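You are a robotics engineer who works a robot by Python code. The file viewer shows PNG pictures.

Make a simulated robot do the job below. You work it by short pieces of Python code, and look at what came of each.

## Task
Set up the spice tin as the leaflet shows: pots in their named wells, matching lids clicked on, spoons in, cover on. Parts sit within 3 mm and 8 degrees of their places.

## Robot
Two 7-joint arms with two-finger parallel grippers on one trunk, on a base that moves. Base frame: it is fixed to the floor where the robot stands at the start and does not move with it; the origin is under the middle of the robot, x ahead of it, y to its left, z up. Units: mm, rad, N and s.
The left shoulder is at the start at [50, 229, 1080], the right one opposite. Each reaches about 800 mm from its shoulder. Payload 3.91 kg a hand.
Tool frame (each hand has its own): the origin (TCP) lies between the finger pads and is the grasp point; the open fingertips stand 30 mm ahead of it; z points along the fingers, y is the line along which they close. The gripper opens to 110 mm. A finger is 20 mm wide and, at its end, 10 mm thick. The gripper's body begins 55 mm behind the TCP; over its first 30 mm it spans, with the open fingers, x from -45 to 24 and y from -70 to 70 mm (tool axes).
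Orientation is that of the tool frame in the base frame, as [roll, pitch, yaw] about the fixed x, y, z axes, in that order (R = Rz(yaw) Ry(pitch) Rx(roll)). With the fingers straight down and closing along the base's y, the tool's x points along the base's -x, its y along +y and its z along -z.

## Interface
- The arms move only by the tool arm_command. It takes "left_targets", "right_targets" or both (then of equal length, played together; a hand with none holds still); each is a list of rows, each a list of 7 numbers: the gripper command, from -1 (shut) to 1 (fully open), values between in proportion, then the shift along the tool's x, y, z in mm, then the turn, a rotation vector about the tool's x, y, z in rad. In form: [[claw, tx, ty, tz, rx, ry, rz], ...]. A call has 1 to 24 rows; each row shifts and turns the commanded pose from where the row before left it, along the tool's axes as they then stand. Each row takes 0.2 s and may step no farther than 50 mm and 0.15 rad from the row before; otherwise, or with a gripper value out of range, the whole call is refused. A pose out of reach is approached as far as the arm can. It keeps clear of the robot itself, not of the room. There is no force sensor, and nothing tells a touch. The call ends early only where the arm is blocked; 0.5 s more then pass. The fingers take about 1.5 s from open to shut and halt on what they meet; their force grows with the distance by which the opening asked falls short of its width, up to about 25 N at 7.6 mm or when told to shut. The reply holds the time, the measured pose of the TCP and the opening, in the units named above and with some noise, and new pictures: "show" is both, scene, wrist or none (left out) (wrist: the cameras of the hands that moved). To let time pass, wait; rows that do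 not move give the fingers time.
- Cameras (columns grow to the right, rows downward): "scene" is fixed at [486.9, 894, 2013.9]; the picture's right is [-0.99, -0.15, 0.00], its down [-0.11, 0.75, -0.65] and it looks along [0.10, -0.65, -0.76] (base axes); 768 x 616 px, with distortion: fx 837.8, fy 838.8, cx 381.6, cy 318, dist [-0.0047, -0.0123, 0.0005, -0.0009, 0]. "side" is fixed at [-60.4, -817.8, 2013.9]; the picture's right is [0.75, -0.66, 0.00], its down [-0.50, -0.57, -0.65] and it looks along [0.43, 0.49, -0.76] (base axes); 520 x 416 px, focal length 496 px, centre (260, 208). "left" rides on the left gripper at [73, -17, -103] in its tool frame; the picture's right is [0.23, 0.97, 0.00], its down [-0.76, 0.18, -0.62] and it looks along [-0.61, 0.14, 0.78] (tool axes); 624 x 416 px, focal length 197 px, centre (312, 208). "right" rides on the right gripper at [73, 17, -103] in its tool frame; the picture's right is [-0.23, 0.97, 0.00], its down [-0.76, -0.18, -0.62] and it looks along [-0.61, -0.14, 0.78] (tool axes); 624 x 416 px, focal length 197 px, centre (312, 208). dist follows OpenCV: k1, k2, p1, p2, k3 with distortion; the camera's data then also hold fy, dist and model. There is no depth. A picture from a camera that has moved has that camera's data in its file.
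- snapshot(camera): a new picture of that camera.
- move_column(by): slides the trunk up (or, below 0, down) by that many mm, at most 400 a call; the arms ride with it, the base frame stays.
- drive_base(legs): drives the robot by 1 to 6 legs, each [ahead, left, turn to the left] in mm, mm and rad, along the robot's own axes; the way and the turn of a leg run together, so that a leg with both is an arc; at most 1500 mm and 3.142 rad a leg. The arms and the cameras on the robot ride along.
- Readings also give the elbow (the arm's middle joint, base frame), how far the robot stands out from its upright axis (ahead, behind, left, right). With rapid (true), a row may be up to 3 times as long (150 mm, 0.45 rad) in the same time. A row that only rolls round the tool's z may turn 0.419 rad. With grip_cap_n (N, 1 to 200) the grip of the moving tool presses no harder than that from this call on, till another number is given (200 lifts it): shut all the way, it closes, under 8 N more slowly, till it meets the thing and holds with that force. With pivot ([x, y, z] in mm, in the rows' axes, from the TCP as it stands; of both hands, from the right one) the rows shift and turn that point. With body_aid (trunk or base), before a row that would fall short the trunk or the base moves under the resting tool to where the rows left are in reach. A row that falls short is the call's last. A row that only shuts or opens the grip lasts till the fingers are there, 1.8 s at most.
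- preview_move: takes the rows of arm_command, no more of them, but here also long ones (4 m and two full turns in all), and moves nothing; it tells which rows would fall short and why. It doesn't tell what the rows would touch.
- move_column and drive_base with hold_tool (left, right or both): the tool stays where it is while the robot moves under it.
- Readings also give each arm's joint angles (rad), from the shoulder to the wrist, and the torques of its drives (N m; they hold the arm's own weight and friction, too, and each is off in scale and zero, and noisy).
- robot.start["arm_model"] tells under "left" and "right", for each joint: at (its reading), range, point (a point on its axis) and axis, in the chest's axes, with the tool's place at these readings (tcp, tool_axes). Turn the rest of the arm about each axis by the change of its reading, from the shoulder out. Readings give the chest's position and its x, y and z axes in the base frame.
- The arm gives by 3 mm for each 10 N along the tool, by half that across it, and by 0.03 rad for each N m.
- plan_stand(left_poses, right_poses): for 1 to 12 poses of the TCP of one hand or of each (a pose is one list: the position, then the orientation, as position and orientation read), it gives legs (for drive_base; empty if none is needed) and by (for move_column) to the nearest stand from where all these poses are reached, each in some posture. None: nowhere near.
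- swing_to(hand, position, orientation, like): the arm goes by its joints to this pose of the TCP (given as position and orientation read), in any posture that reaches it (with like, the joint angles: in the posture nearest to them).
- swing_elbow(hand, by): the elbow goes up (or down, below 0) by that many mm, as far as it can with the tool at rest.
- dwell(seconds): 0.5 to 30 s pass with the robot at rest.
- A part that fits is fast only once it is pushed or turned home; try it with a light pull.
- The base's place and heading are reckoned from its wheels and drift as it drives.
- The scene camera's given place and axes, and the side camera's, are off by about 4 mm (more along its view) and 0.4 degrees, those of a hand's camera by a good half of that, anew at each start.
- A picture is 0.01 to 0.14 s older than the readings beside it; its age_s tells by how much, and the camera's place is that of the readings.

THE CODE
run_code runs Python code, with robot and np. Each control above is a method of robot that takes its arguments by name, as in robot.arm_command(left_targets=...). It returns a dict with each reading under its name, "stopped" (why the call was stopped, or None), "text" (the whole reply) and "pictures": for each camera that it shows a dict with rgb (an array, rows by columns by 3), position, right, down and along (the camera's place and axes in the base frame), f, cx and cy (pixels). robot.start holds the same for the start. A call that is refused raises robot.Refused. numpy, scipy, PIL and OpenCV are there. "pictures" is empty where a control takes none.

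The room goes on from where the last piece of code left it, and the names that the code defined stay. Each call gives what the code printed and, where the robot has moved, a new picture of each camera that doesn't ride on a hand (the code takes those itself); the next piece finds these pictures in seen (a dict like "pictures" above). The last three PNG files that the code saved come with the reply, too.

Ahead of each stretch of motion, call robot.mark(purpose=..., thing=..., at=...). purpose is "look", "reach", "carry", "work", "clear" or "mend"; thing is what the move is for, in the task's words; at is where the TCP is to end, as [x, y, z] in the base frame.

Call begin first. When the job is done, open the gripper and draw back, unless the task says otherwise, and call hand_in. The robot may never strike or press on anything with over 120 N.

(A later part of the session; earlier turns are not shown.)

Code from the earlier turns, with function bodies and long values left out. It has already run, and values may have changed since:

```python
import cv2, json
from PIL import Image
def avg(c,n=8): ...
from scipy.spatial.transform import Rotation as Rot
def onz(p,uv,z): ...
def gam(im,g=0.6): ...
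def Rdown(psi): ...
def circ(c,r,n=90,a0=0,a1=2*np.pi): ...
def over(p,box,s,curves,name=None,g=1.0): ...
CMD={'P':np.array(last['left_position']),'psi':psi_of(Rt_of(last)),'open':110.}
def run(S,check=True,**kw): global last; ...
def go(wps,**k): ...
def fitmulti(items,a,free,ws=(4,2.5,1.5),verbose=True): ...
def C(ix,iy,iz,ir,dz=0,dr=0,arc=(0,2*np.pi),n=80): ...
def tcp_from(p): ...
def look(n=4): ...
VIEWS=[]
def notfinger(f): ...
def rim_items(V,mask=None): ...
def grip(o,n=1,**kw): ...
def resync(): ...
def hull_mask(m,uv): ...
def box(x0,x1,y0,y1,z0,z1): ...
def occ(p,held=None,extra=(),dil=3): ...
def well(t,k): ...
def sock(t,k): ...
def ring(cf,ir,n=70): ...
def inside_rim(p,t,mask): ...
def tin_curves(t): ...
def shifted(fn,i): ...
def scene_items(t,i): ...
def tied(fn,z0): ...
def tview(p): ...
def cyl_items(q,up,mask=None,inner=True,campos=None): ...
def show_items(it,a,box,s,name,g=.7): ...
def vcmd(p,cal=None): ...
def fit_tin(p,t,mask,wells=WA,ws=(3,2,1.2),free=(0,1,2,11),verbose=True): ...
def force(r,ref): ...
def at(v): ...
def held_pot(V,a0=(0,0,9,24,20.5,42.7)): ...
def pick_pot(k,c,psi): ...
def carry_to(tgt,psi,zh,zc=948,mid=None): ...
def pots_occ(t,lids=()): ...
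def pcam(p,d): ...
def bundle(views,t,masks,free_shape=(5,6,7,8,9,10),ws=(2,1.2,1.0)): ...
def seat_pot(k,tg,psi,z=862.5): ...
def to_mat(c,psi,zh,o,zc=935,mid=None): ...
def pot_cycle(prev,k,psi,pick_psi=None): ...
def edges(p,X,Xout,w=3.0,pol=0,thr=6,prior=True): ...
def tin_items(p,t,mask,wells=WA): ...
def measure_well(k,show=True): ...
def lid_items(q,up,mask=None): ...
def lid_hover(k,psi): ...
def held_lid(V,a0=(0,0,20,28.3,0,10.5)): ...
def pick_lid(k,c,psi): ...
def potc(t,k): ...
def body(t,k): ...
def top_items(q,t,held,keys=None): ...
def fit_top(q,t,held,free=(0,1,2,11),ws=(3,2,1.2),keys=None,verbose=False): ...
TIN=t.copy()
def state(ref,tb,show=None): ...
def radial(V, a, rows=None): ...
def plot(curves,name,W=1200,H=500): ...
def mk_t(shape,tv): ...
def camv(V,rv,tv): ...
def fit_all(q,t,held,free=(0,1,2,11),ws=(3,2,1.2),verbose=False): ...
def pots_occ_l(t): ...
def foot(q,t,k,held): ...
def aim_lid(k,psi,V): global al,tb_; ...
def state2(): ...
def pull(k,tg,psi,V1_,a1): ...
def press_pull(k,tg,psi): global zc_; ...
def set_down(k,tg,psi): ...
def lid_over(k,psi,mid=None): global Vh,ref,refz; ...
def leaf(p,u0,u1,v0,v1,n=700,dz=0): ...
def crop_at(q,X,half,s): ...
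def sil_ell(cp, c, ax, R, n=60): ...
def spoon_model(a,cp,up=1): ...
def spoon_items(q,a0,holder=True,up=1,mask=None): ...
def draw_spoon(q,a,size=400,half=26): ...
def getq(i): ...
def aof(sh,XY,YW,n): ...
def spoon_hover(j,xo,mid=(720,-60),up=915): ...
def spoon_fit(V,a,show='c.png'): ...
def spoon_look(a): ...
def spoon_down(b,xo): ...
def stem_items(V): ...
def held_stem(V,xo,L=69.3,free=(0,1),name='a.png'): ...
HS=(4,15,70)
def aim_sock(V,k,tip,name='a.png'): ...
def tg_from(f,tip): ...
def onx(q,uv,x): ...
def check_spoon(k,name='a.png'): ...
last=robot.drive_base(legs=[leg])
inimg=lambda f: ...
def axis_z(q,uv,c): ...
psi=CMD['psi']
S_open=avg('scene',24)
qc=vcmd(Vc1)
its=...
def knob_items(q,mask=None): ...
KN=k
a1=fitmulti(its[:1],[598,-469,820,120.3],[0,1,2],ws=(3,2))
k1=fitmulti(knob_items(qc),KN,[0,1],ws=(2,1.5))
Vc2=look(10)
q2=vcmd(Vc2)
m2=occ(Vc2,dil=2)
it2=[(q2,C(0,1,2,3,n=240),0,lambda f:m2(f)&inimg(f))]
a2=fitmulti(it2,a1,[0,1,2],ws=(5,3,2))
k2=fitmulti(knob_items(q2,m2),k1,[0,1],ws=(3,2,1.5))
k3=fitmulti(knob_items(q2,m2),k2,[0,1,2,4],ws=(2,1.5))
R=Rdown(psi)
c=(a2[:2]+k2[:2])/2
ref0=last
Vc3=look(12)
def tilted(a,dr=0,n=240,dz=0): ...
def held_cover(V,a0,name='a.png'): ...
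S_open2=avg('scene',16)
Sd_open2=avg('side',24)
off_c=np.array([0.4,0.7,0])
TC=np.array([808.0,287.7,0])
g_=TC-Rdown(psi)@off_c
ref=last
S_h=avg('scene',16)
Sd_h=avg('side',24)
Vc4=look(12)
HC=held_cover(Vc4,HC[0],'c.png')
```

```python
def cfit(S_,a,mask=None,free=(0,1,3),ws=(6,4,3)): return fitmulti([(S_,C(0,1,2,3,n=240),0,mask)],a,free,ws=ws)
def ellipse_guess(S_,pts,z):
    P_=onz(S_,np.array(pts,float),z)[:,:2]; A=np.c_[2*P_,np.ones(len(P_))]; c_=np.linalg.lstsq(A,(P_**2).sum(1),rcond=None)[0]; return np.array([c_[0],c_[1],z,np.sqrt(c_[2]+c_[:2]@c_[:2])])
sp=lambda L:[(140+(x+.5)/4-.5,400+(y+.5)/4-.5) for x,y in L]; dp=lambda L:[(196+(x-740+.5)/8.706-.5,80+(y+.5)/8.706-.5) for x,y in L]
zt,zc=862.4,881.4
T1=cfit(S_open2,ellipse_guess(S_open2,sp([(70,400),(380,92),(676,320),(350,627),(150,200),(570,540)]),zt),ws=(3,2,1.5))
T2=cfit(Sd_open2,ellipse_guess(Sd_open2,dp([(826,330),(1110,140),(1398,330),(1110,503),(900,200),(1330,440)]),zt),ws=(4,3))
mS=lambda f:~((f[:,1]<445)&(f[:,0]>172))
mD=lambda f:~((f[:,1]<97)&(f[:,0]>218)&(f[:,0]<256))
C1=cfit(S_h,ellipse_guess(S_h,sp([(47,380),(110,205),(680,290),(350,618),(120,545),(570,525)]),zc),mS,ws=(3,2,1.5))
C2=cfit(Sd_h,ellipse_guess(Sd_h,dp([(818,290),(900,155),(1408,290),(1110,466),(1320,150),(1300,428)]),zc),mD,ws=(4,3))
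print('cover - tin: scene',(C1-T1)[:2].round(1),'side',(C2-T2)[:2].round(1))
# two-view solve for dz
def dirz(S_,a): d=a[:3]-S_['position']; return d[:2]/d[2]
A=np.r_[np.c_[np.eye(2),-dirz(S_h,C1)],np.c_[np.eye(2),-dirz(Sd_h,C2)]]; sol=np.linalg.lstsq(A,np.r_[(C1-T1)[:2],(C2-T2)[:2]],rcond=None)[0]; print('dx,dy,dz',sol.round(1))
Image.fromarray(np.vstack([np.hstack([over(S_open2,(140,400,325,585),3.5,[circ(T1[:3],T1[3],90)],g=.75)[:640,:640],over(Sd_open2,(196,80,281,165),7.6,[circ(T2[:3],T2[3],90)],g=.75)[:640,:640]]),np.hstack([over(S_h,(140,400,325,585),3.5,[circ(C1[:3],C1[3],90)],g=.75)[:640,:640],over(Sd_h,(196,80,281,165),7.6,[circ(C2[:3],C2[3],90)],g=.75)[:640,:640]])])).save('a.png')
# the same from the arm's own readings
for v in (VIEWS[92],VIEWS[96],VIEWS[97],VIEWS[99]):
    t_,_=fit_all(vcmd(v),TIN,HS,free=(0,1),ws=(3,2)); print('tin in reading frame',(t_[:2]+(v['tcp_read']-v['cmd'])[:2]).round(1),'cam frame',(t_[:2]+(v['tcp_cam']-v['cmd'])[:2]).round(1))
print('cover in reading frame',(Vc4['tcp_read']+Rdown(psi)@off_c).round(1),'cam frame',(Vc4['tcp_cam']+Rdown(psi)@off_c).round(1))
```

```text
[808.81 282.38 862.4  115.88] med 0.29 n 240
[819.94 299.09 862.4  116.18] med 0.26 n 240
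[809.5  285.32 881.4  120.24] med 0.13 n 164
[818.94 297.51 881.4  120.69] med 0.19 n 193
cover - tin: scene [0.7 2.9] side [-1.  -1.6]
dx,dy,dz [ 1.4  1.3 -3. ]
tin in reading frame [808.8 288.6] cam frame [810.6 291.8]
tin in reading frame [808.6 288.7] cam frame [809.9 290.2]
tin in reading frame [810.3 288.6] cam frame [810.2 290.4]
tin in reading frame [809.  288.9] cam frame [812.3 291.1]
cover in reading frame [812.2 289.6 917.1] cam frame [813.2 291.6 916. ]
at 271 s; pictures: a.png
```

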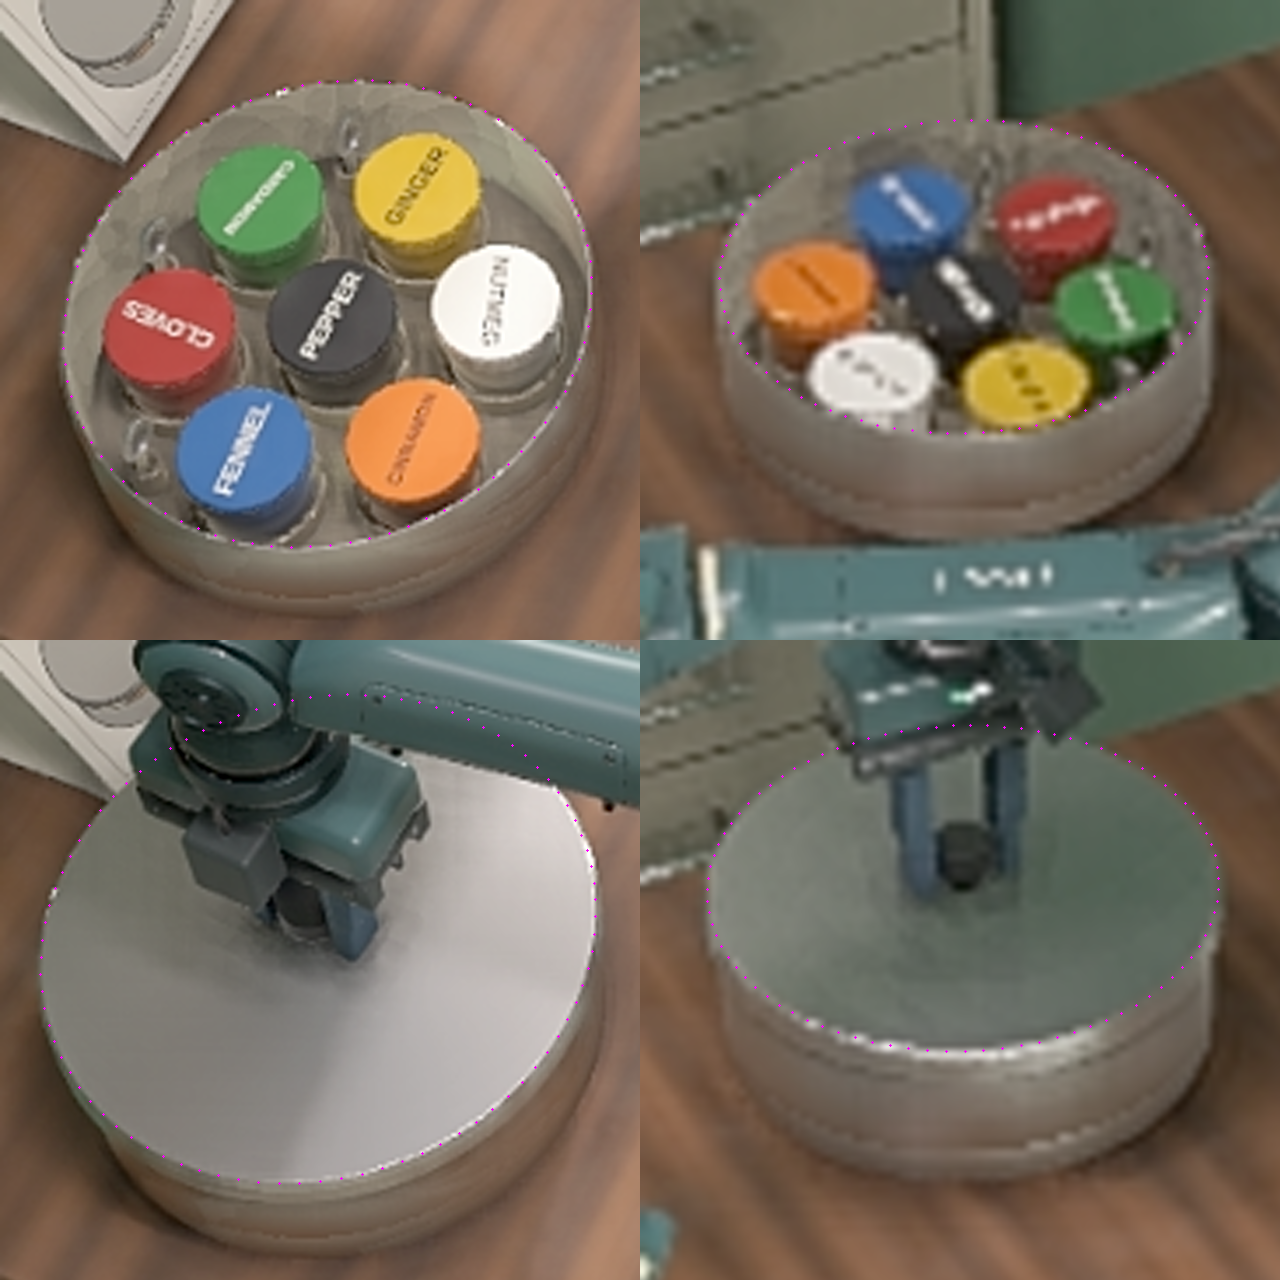

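```python
x,y=CMD['P'][:2]+np.array([-2.0,-1.1])
run([[x,y,z,psi,0] for z in (915.5,912,908,905)])
print(force(last,ref))
def cover_state(zc,name='a.png',mS=mS,mD=mD):
    S_=avg('scene',12); D_=avg('side',20)
    c1=cfit(S_,np.r_[T1[:2],zc,120.3],mS,ws=(6,4,2,1.5)); c2=cfit(D_,np.r_[T2[:2],zc,120.5],mD,ws=(6,4,3))
    A=np.r_[np.c_[np.eye(2),-dirz(S_,c1)],np.c_[np.eye(2),-dirz(D_,c2)]]; sol=np.linalg.lstsq(A,np.r_[(c1-T1)[:2],(c2-T2)[:2]],rcond=None)[0]
    print('cover - old tin centre',sol[:2].round(1),'top above rim',round(zc+sol[2]-zt,1))
    Image.fromarray(np.hstack([cv2.resize(gam(S_['rgb'],.75)[400:585,140:325],(740,740),interpolation=cv2.INTER_CUBIC),cv2.resize(gam(D_['rgb'],.75)[80:165,196:281],(740,740),interpolation=cv2.INTER_CUBIC)])).save(name)
    return S_,D_
_=cover_state(866.5); HC=held_cover(look(8),HC[0],'c.png')
```

```text
t=271.9 rows=4 cmd=[806.8 286.8 905. ] err=[1.8 0.9 0.1] rot=[-1. -7.  1.] open=31.5 elbow=[ 506.  301. 1074.] chest=[160.9, -80.3, 1077.2]
   q=[1.599, 2.086, -1.518, 1.285, -1.604, 1.632, -1.768] tau=[-1.83, 0.09, 5.68, 0.96, 0.2, 0.34, 0.15]
[1.3  0.85 0.8  0.2  0.15]
[807.6  282.08 866.5  120.66] med 0.13 n 169
[816.42 296.21 866.5  122.49] med 0.25 n 203
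cover - old tin centre [-1.3 -1.2] top above rim 2.1
cam-cmd [ 3.4  2.8 -1. ] [-3.3 -7.3  1.5]
[ -0.5    1.17  35.57 120.3    0.     0.  ] med 0.13 n 115
[ -0.19   0.66  35.63 120.3   -0.01  -0.  ] med 0.1 n 115
tilt mrad [-5.5 -3.1]
[ 1.45 -0.63  8.5  15.67 20.5 ] med 0.2 n 37
at 272 s; pictures: scene, side, a.png, c.png
```

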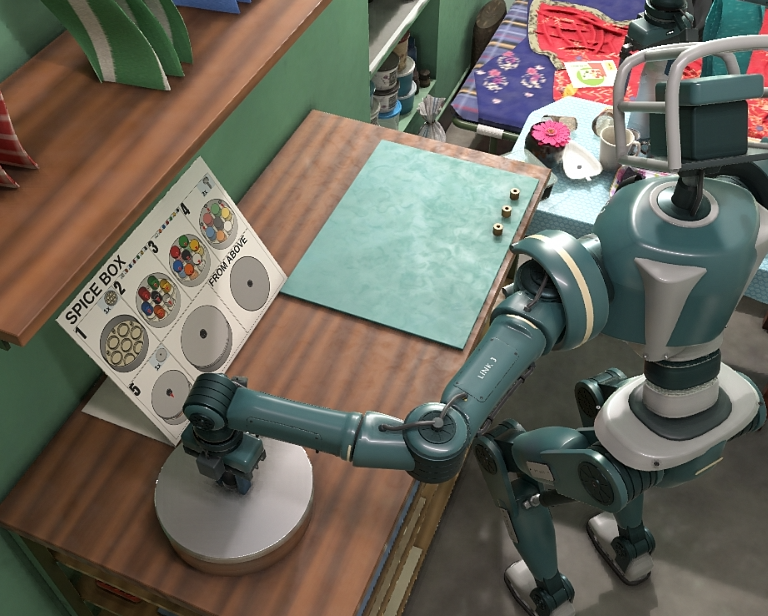

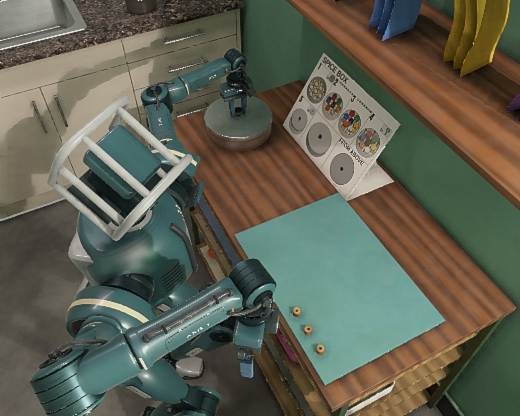

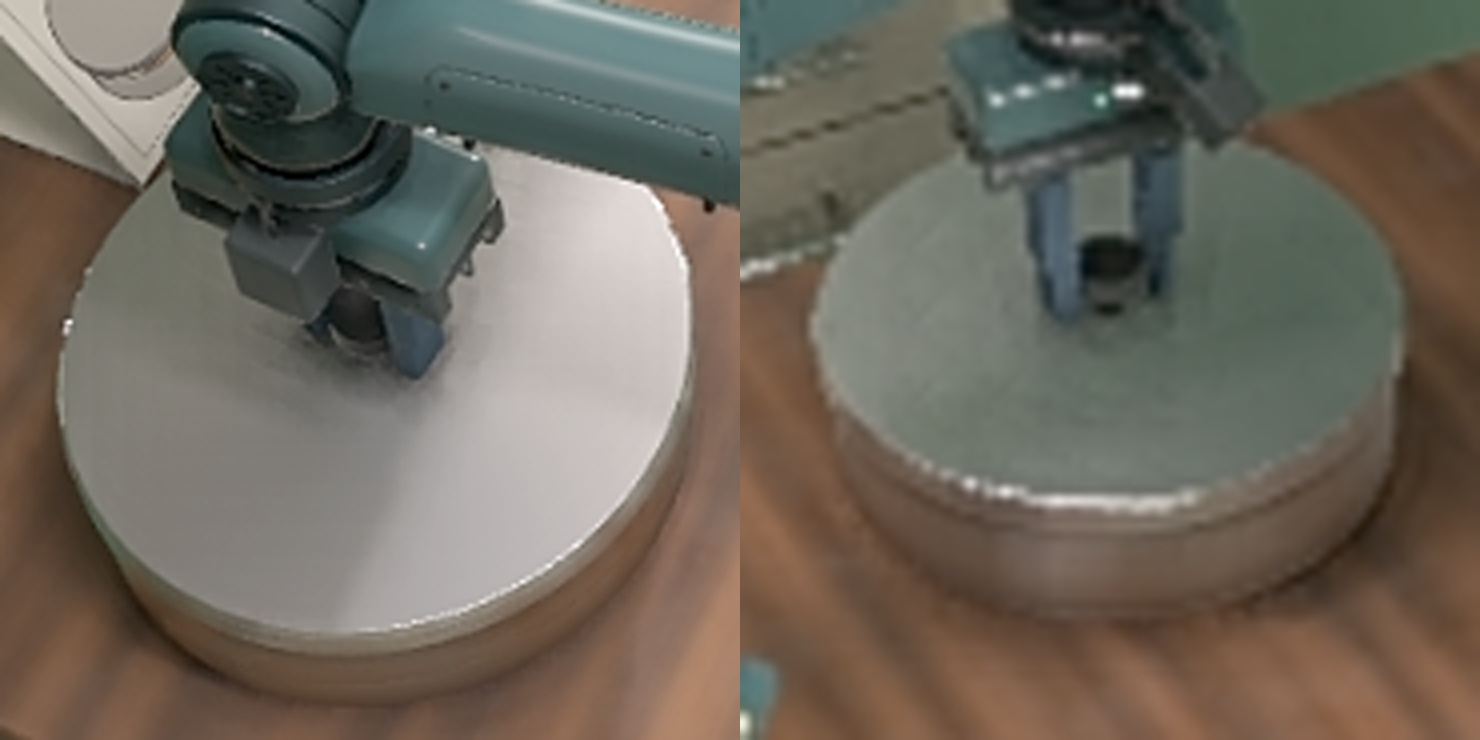

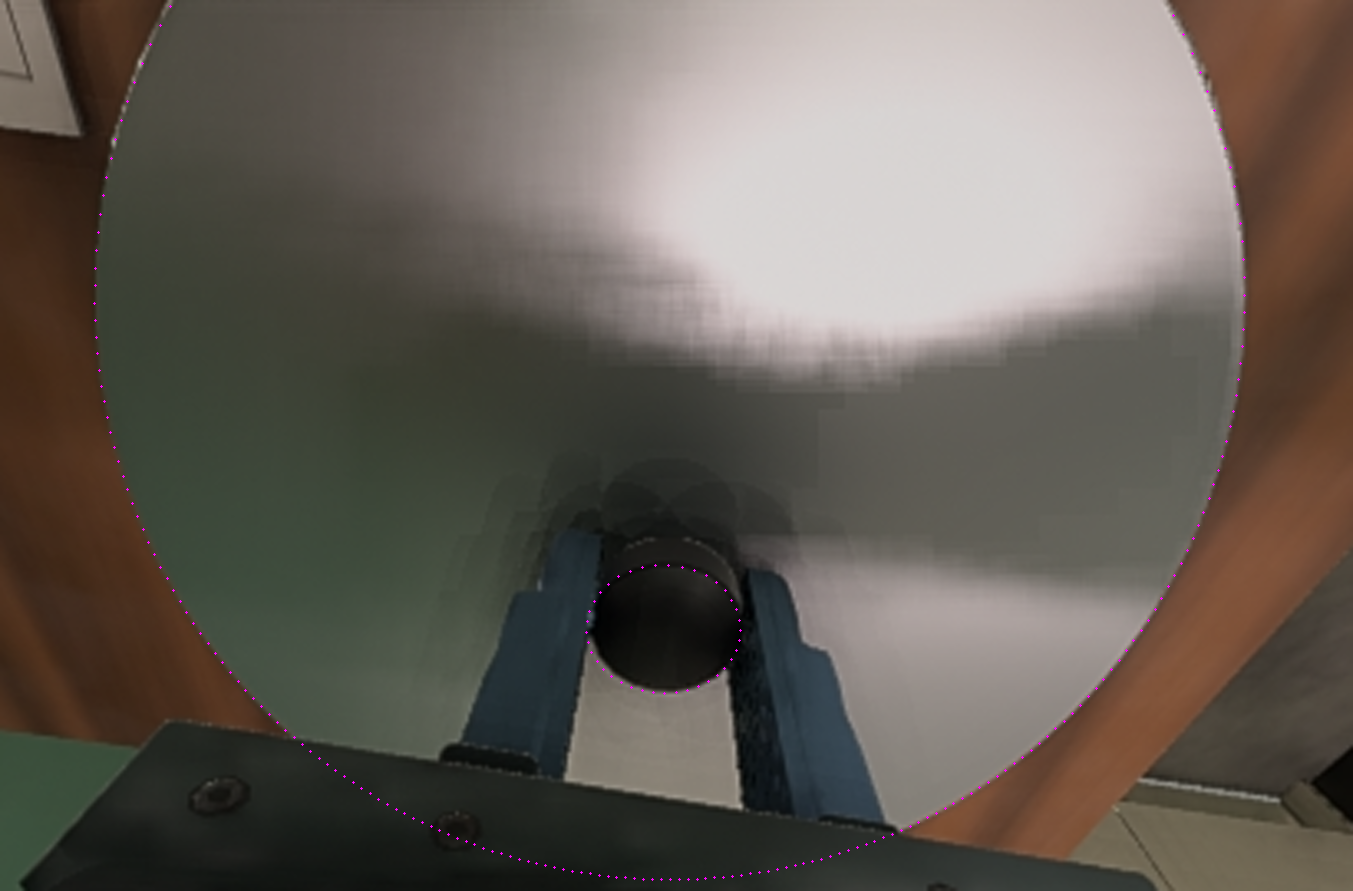

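```python
x,y=CMD['P'][:2]+np.array([0.7,0.6])
robot.mark(purpose='work',thing='cover',at=at([x,y,896]))
run([[x,y,z,psi,0] for z in (902,899)]); print(force(last,ref))
HC=held_cover(look(8),HC[0],'c.png'); _=cover_state(865)
```

```text
t=272.4 rows=2 cmd=[807.5 287.4 899. ] err=[1.5 1.  2.9] rot=[-5. -3.  1.] open=31.5 elbow=[ 510.  298. 1073.] chest=[160.8, -82.5, 1078.1]
   q=[1.599, 2.08, -1.529, 1.271, -1.597, 1.627, -1.775] tau=[-3.08, -0.84, 3.3, 0.9, 0.25, 0.13, 0.24]
[-0.41 -0.46  9.38  0.32  0.01]
cam-cmd [4.3 2.5 3.4] [-7.3 -1.1  2.7]
[ -0.26   1.21  35.55 120.3    0.     0.  ] med 0.13 n 115
[ -0.01   0.62  35.65 120.3   -0.01  -0.  ] med 0.11 n 114
tilt mrad [-6.4 -2.5]
[ 1.4  -0.63  8.5  15.67 20.5 ] med 0.18 n 37
[807.33 283.01 865.   120.58] med 0.14 n 169
[816.88 296.94 865.   121.78] med 0.13 n 209
cover - old tin centre [-1.2 -0.3] top above rim 0.6
at 272 s; pictures: scene, side, c.png, a.png
```

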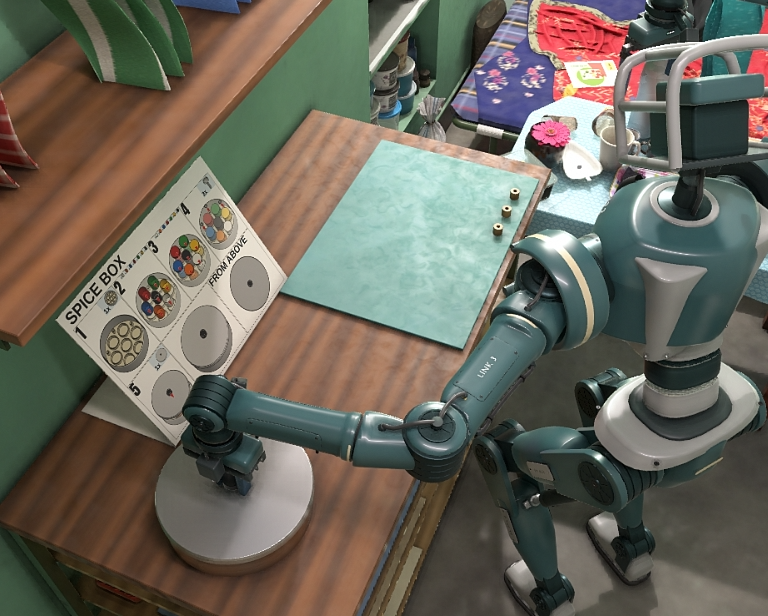

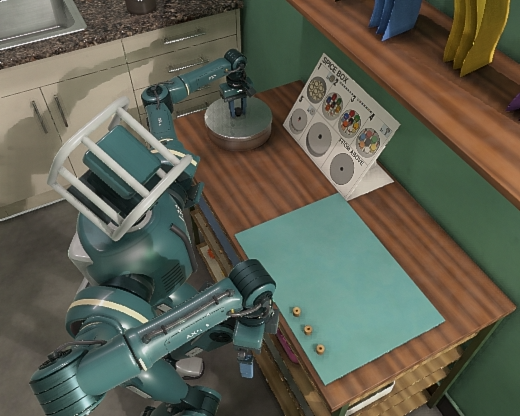

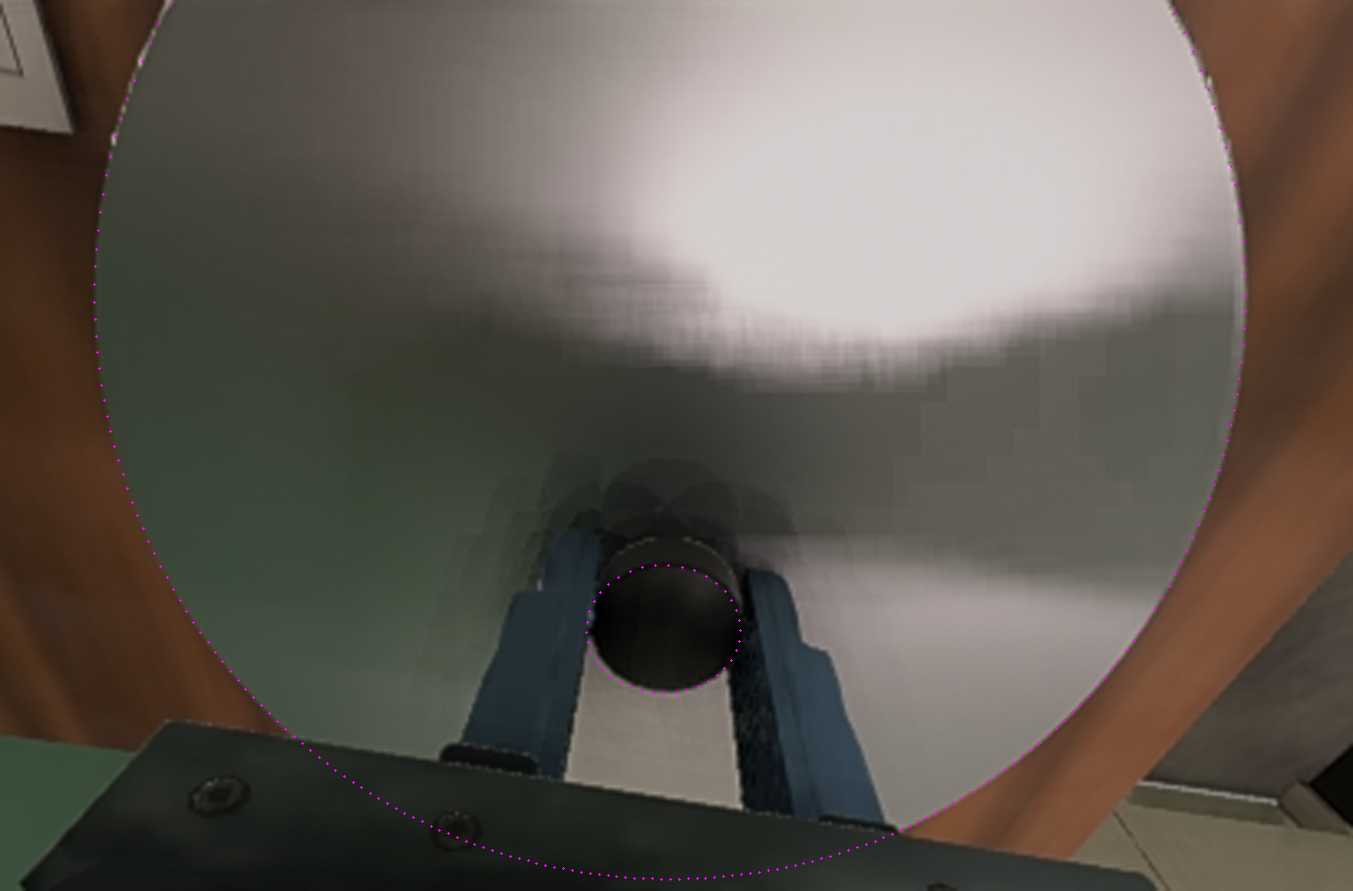

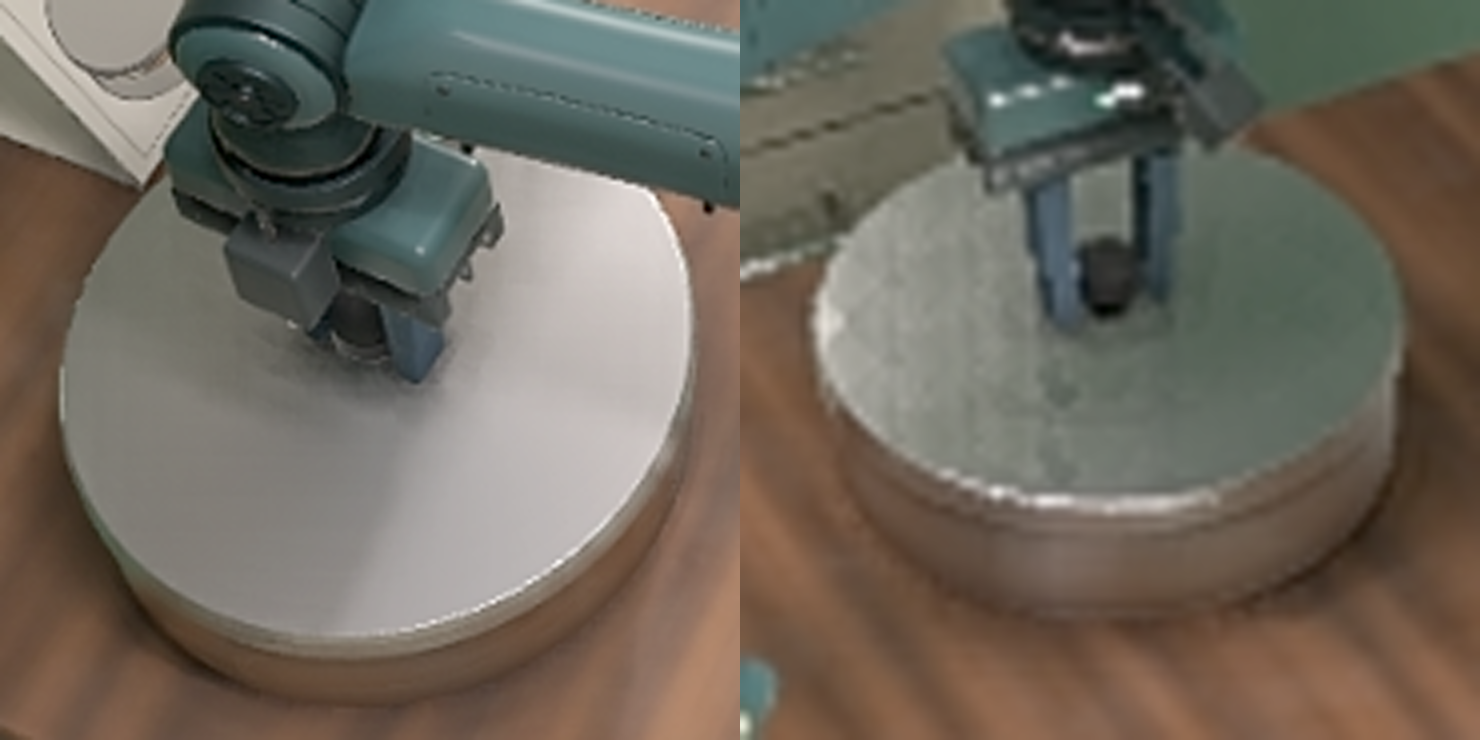

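```python
run([[x,y,z,psi,0] for z in (897,895)]); print(force(last,ref))
HC=held_cover(look(8),HC[0],'c.png'); _=cover_state(865)
```

```text
t=273.0 rows=2 cmd=[807.5 287.4 895. ] err=[1.5 1.  6.8] rot=[-7. -6.  2.] open=31.5 elbow=[ 510.  298. 1073.] chest=[158.7, -81.8, 1077.9]
   q=[1.599, 2.079, -1.531, 1.269, -1.597, 1.623, -1.775] tau=[-3.3, -0.16, 0.97, 1.62, 0.43, 0.12, 0.28]
[-0.2   2.12 17.36 -0.03  0.2 ]
cam-cmd [4.3 2.5 7.3] [-6.9 -2.9  3.2]
[ -0.28   1.32  35.48 120.3    0.     0.  ] med 0.14 n 115
[ -0.24   0.65  35.59 120.3   -0.01   0.  ] med 0.11 n 114
tilt mrad [-7.5  1. ]
[ 1.42 -0.62  8.5  15.67 20.5 ] med 0.25 n 37
[807.32 283.   865.   120.57] med 0.13 n 169
[816.87 296.84 865.   121.81] med 0.15 n 208
cover - old tin centre [-1.2 -0.4] top above rim 0.6
at 273 s; pictures: scene, side, c.png, a.png
```

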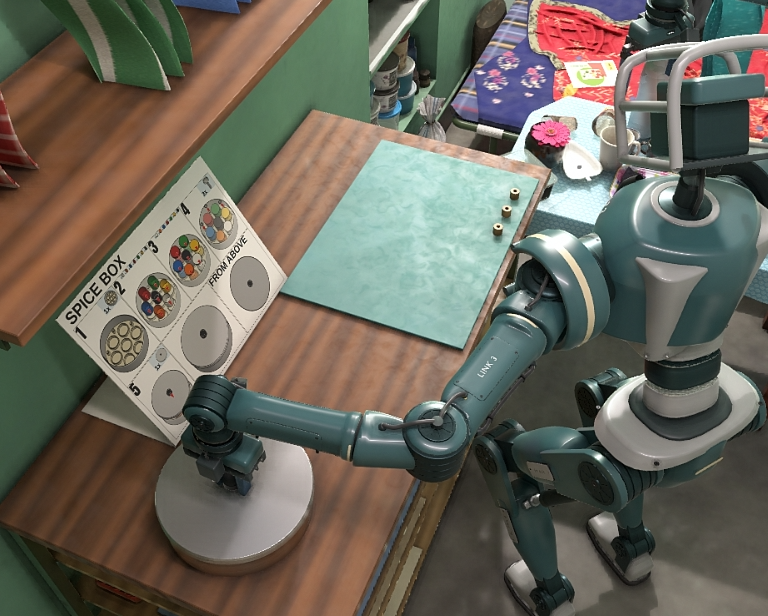

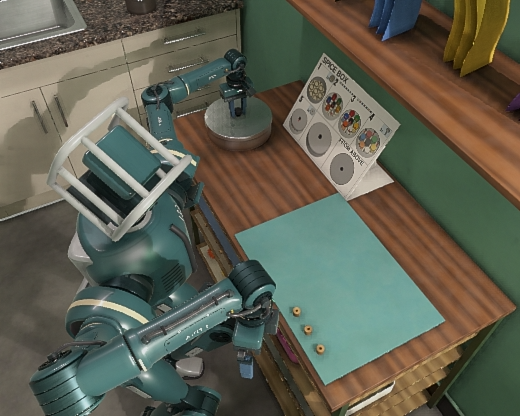

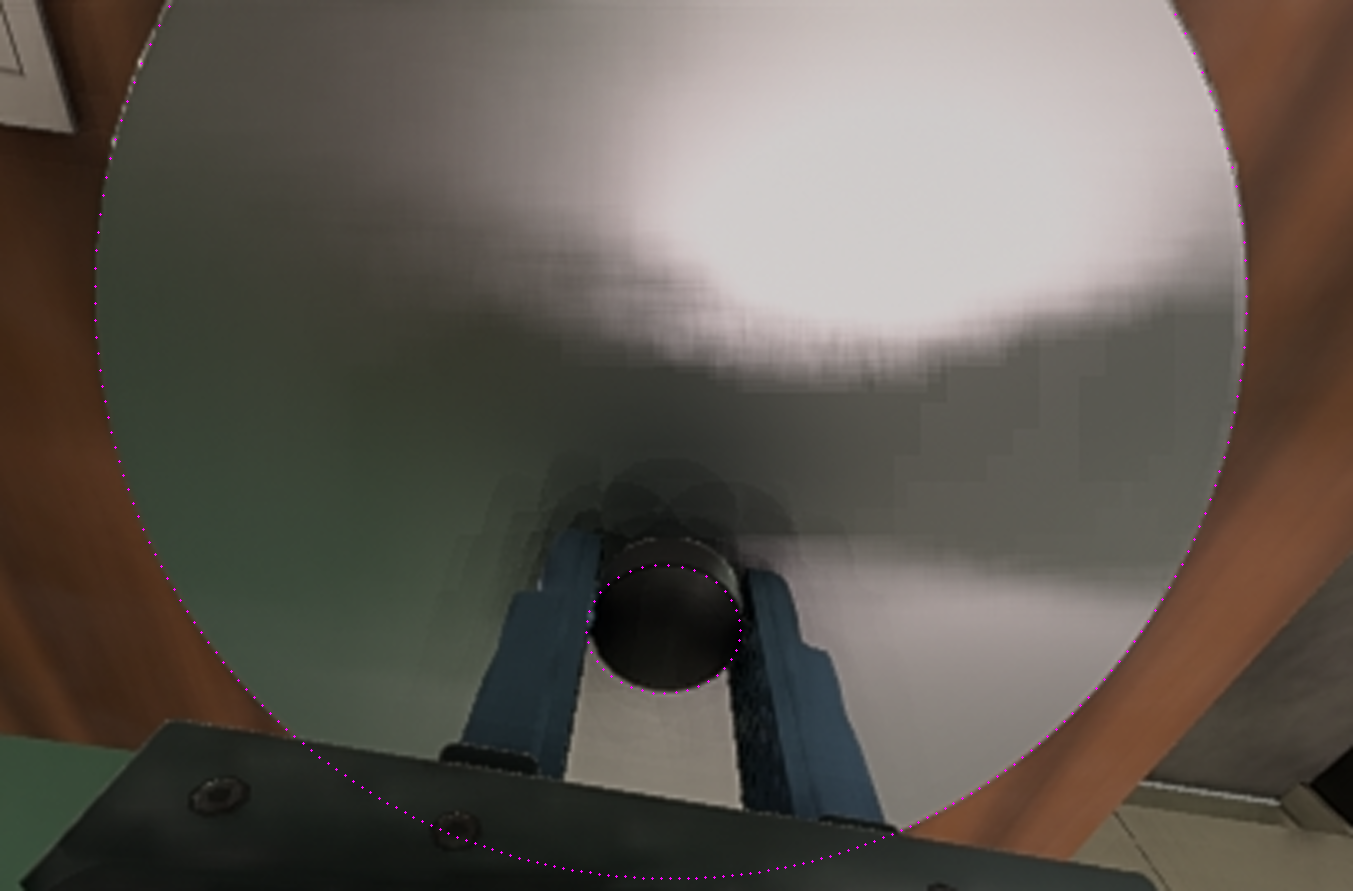

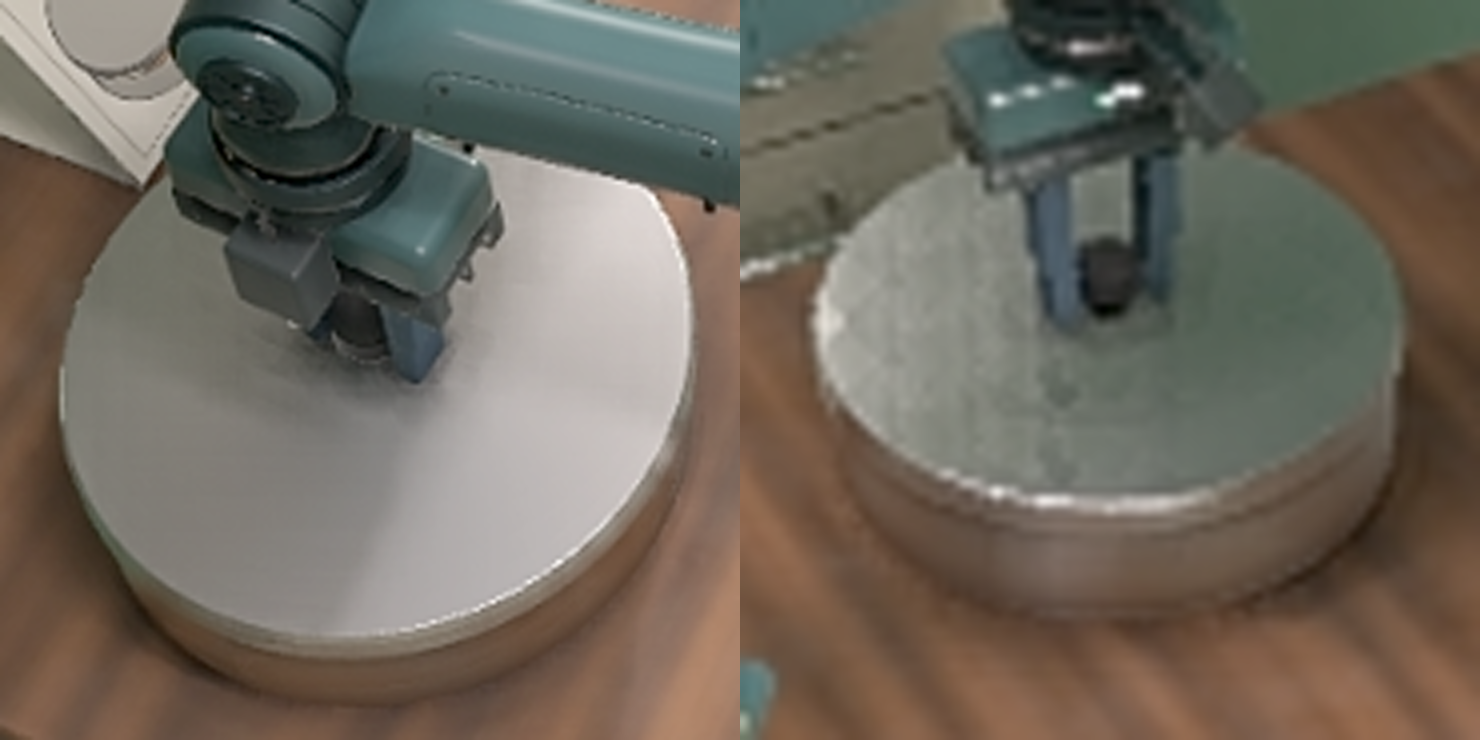

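```python
S_seat=avg('scene',12)
robot.mark(purpose='work',thing='cover',at=at([x,y,905.5]))
run([[x,y,z,psi,0] for z in (901,905.5)]); print(force(last,ref))
HC=held_cover(look(8),HC[0],'c.png'); S_p,D_p=cover_state(867)
d=np.abs(S_p['rgb'].astype(float)-S_seat['rgb']).mean(2)[400:590,140:330]
Image.fromarray(cv2.resize(np.clip(d*6,0,255).astype(np.uint8),None,fx=4,fy=4,interpolation=cv2.INTER_NEAREST)).save('b.png')
```

```text
t=273.8 rows=2 cmd=[807.5 287.4 905.5] err=[ 2.7  1.6 -1.2] rot=[-2. -4.  2.] open=31.5 elbow=[ 509.  300. 1073.] chest=[161.5, -82.5, 1077.1]
   q=[1.588, 2.086, -1.517, 1.279, -1.595, 1.63, -1.772] tau=[-2.94, 0.47, 6.13, 0.77, -0.1, 0.49, 0.16]
[ 2.22  0.59 -1.36  0.15 -0.  ]
cam-cmd [ 4.4  3.9 -1.1] [-6.7 -5.7  0.8]
[ -0.23   1.41  35.46 120.3    0.     0.  ] med 0.15 n 115
[  0.36   0.3   35.62 120.3   -0.01  -0.  ] med 0.12 n 114
tilt mrad [-11.4  -3.6]
[ 1.54 -0.57  8.5  15.67 20.5 ] med 0.36 n 38
[807.22 283.54 867.   120.45] med 0.13 n 169
[816.72 297.25 867.   121.59] med 0.13 n 206
cover - old tin centre [-1.3  0.1] top above rim 2.5
at 274 s; pictures: scene, side, c.png, a.png, b.png
```

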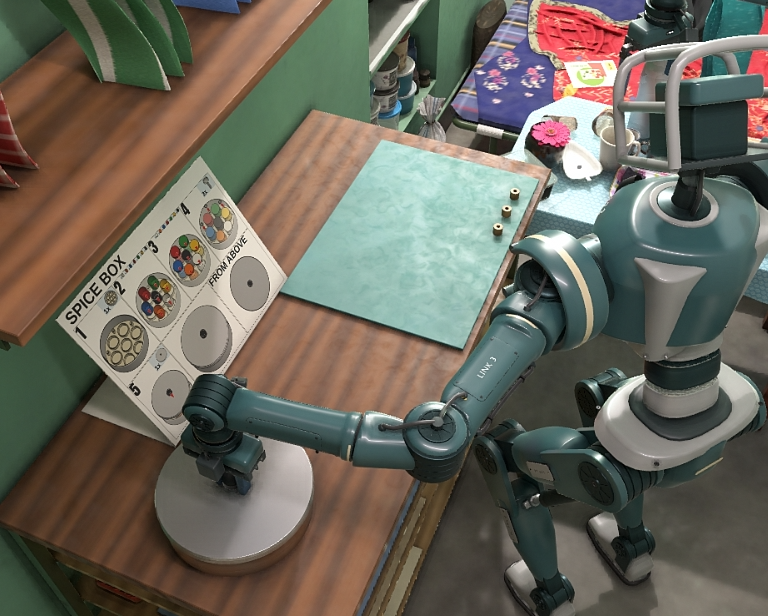

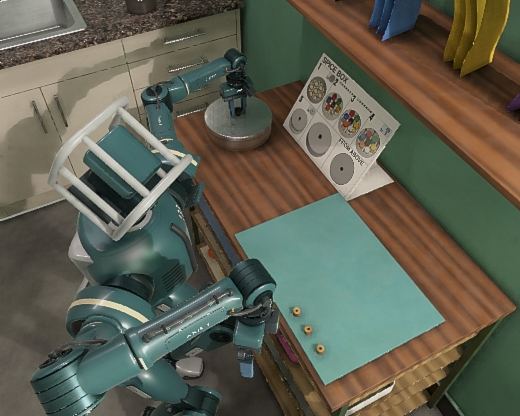

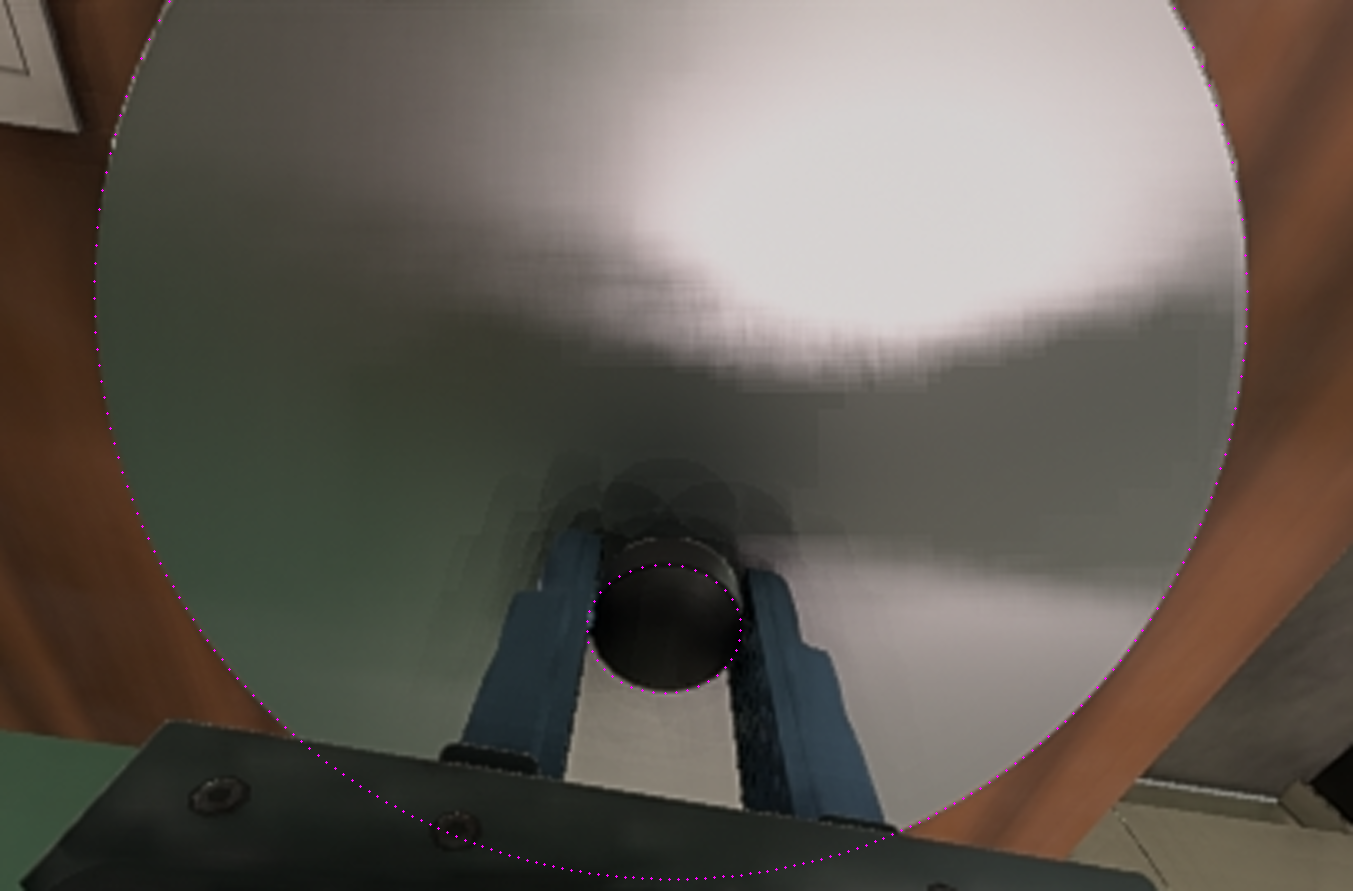

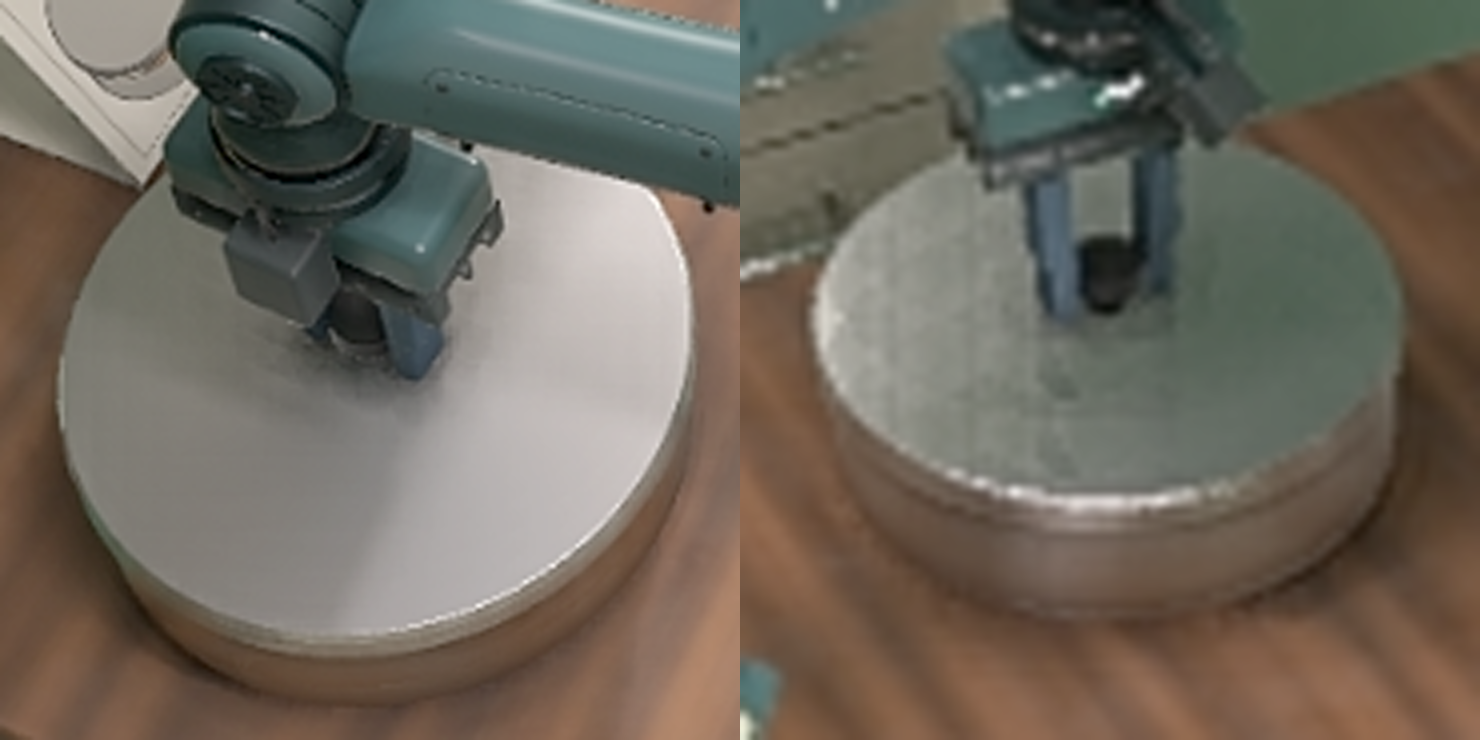

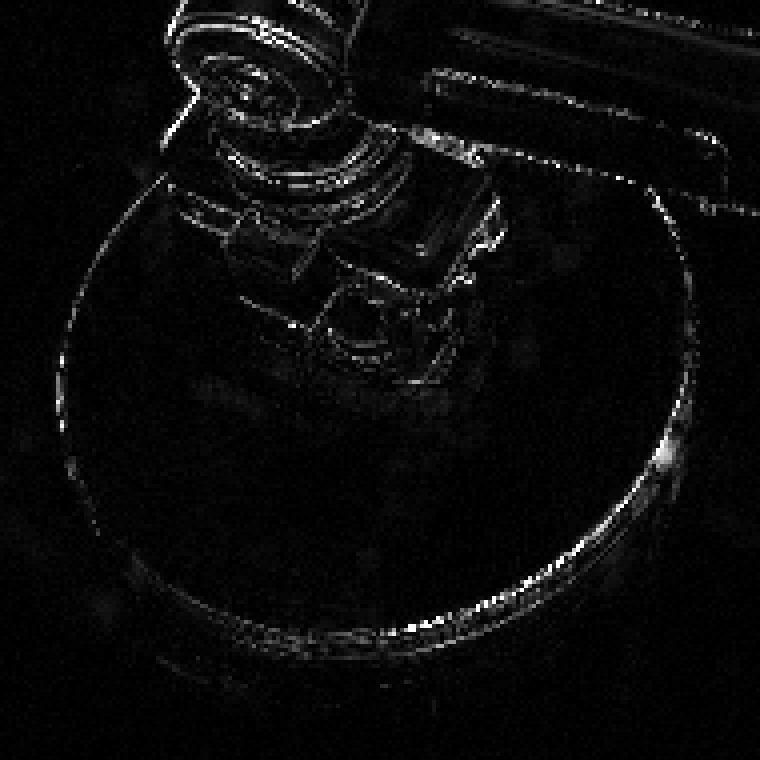

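```python
x,y=x+0.6,y+0.1
robot.mark(purpose='work',thing='cover',at=at([x,y,890]))
run([[x,y,z,psi,0] for z in (910,915,917,915,911,907,903.5)]); print(force(last,ref))
HC=held_cover(look(8),HC[0],'c.png'); _=cover_state(865.5)
```

```text
t=275.6 rows=7 cmd=[808.1 287.5 903.5] err=[ 2.5  2.  -1.2] rot=[-4. -4.  2.] open=31.5 elbow=[ 513.  300. 1078.] chest=[161.3, -82.4, 1077.3]
   q=[1.578, 2.08, -1.522, 1.272, -1.587, 1.62, -1.772] tau=[-1.69, 0.42, 5.82, 1.05, -0.04, -0.03, 0.15]
[ 1.22 -0.11  1.18 -0.04  0.22]
cam-cmd [ 3.4  4.6 -1. ] [-5.7 -3.3  3.4]
[ -0.27   1.42  35.48 120.3    0.     0.  ] med 0.13 n 115
[  0.25   0.41  35.63 120.3   -0.01  -0.  ] med 0.1 n 114
tilt mrad [-10.4  -2.6]
[ 1.4  -0.65  8.5  15.67 20.5 ] med 0.28 n 39
[807.96 283.27 865.5  120.46] med 0.13 n 169
[817.04 296.85 865.5  121.88] med 0.14 n 205
cover - old tin centre [-0.7 -0.2] top above rim 0.8
at 276 s; pictures: scene, side, c.png, a.png
```

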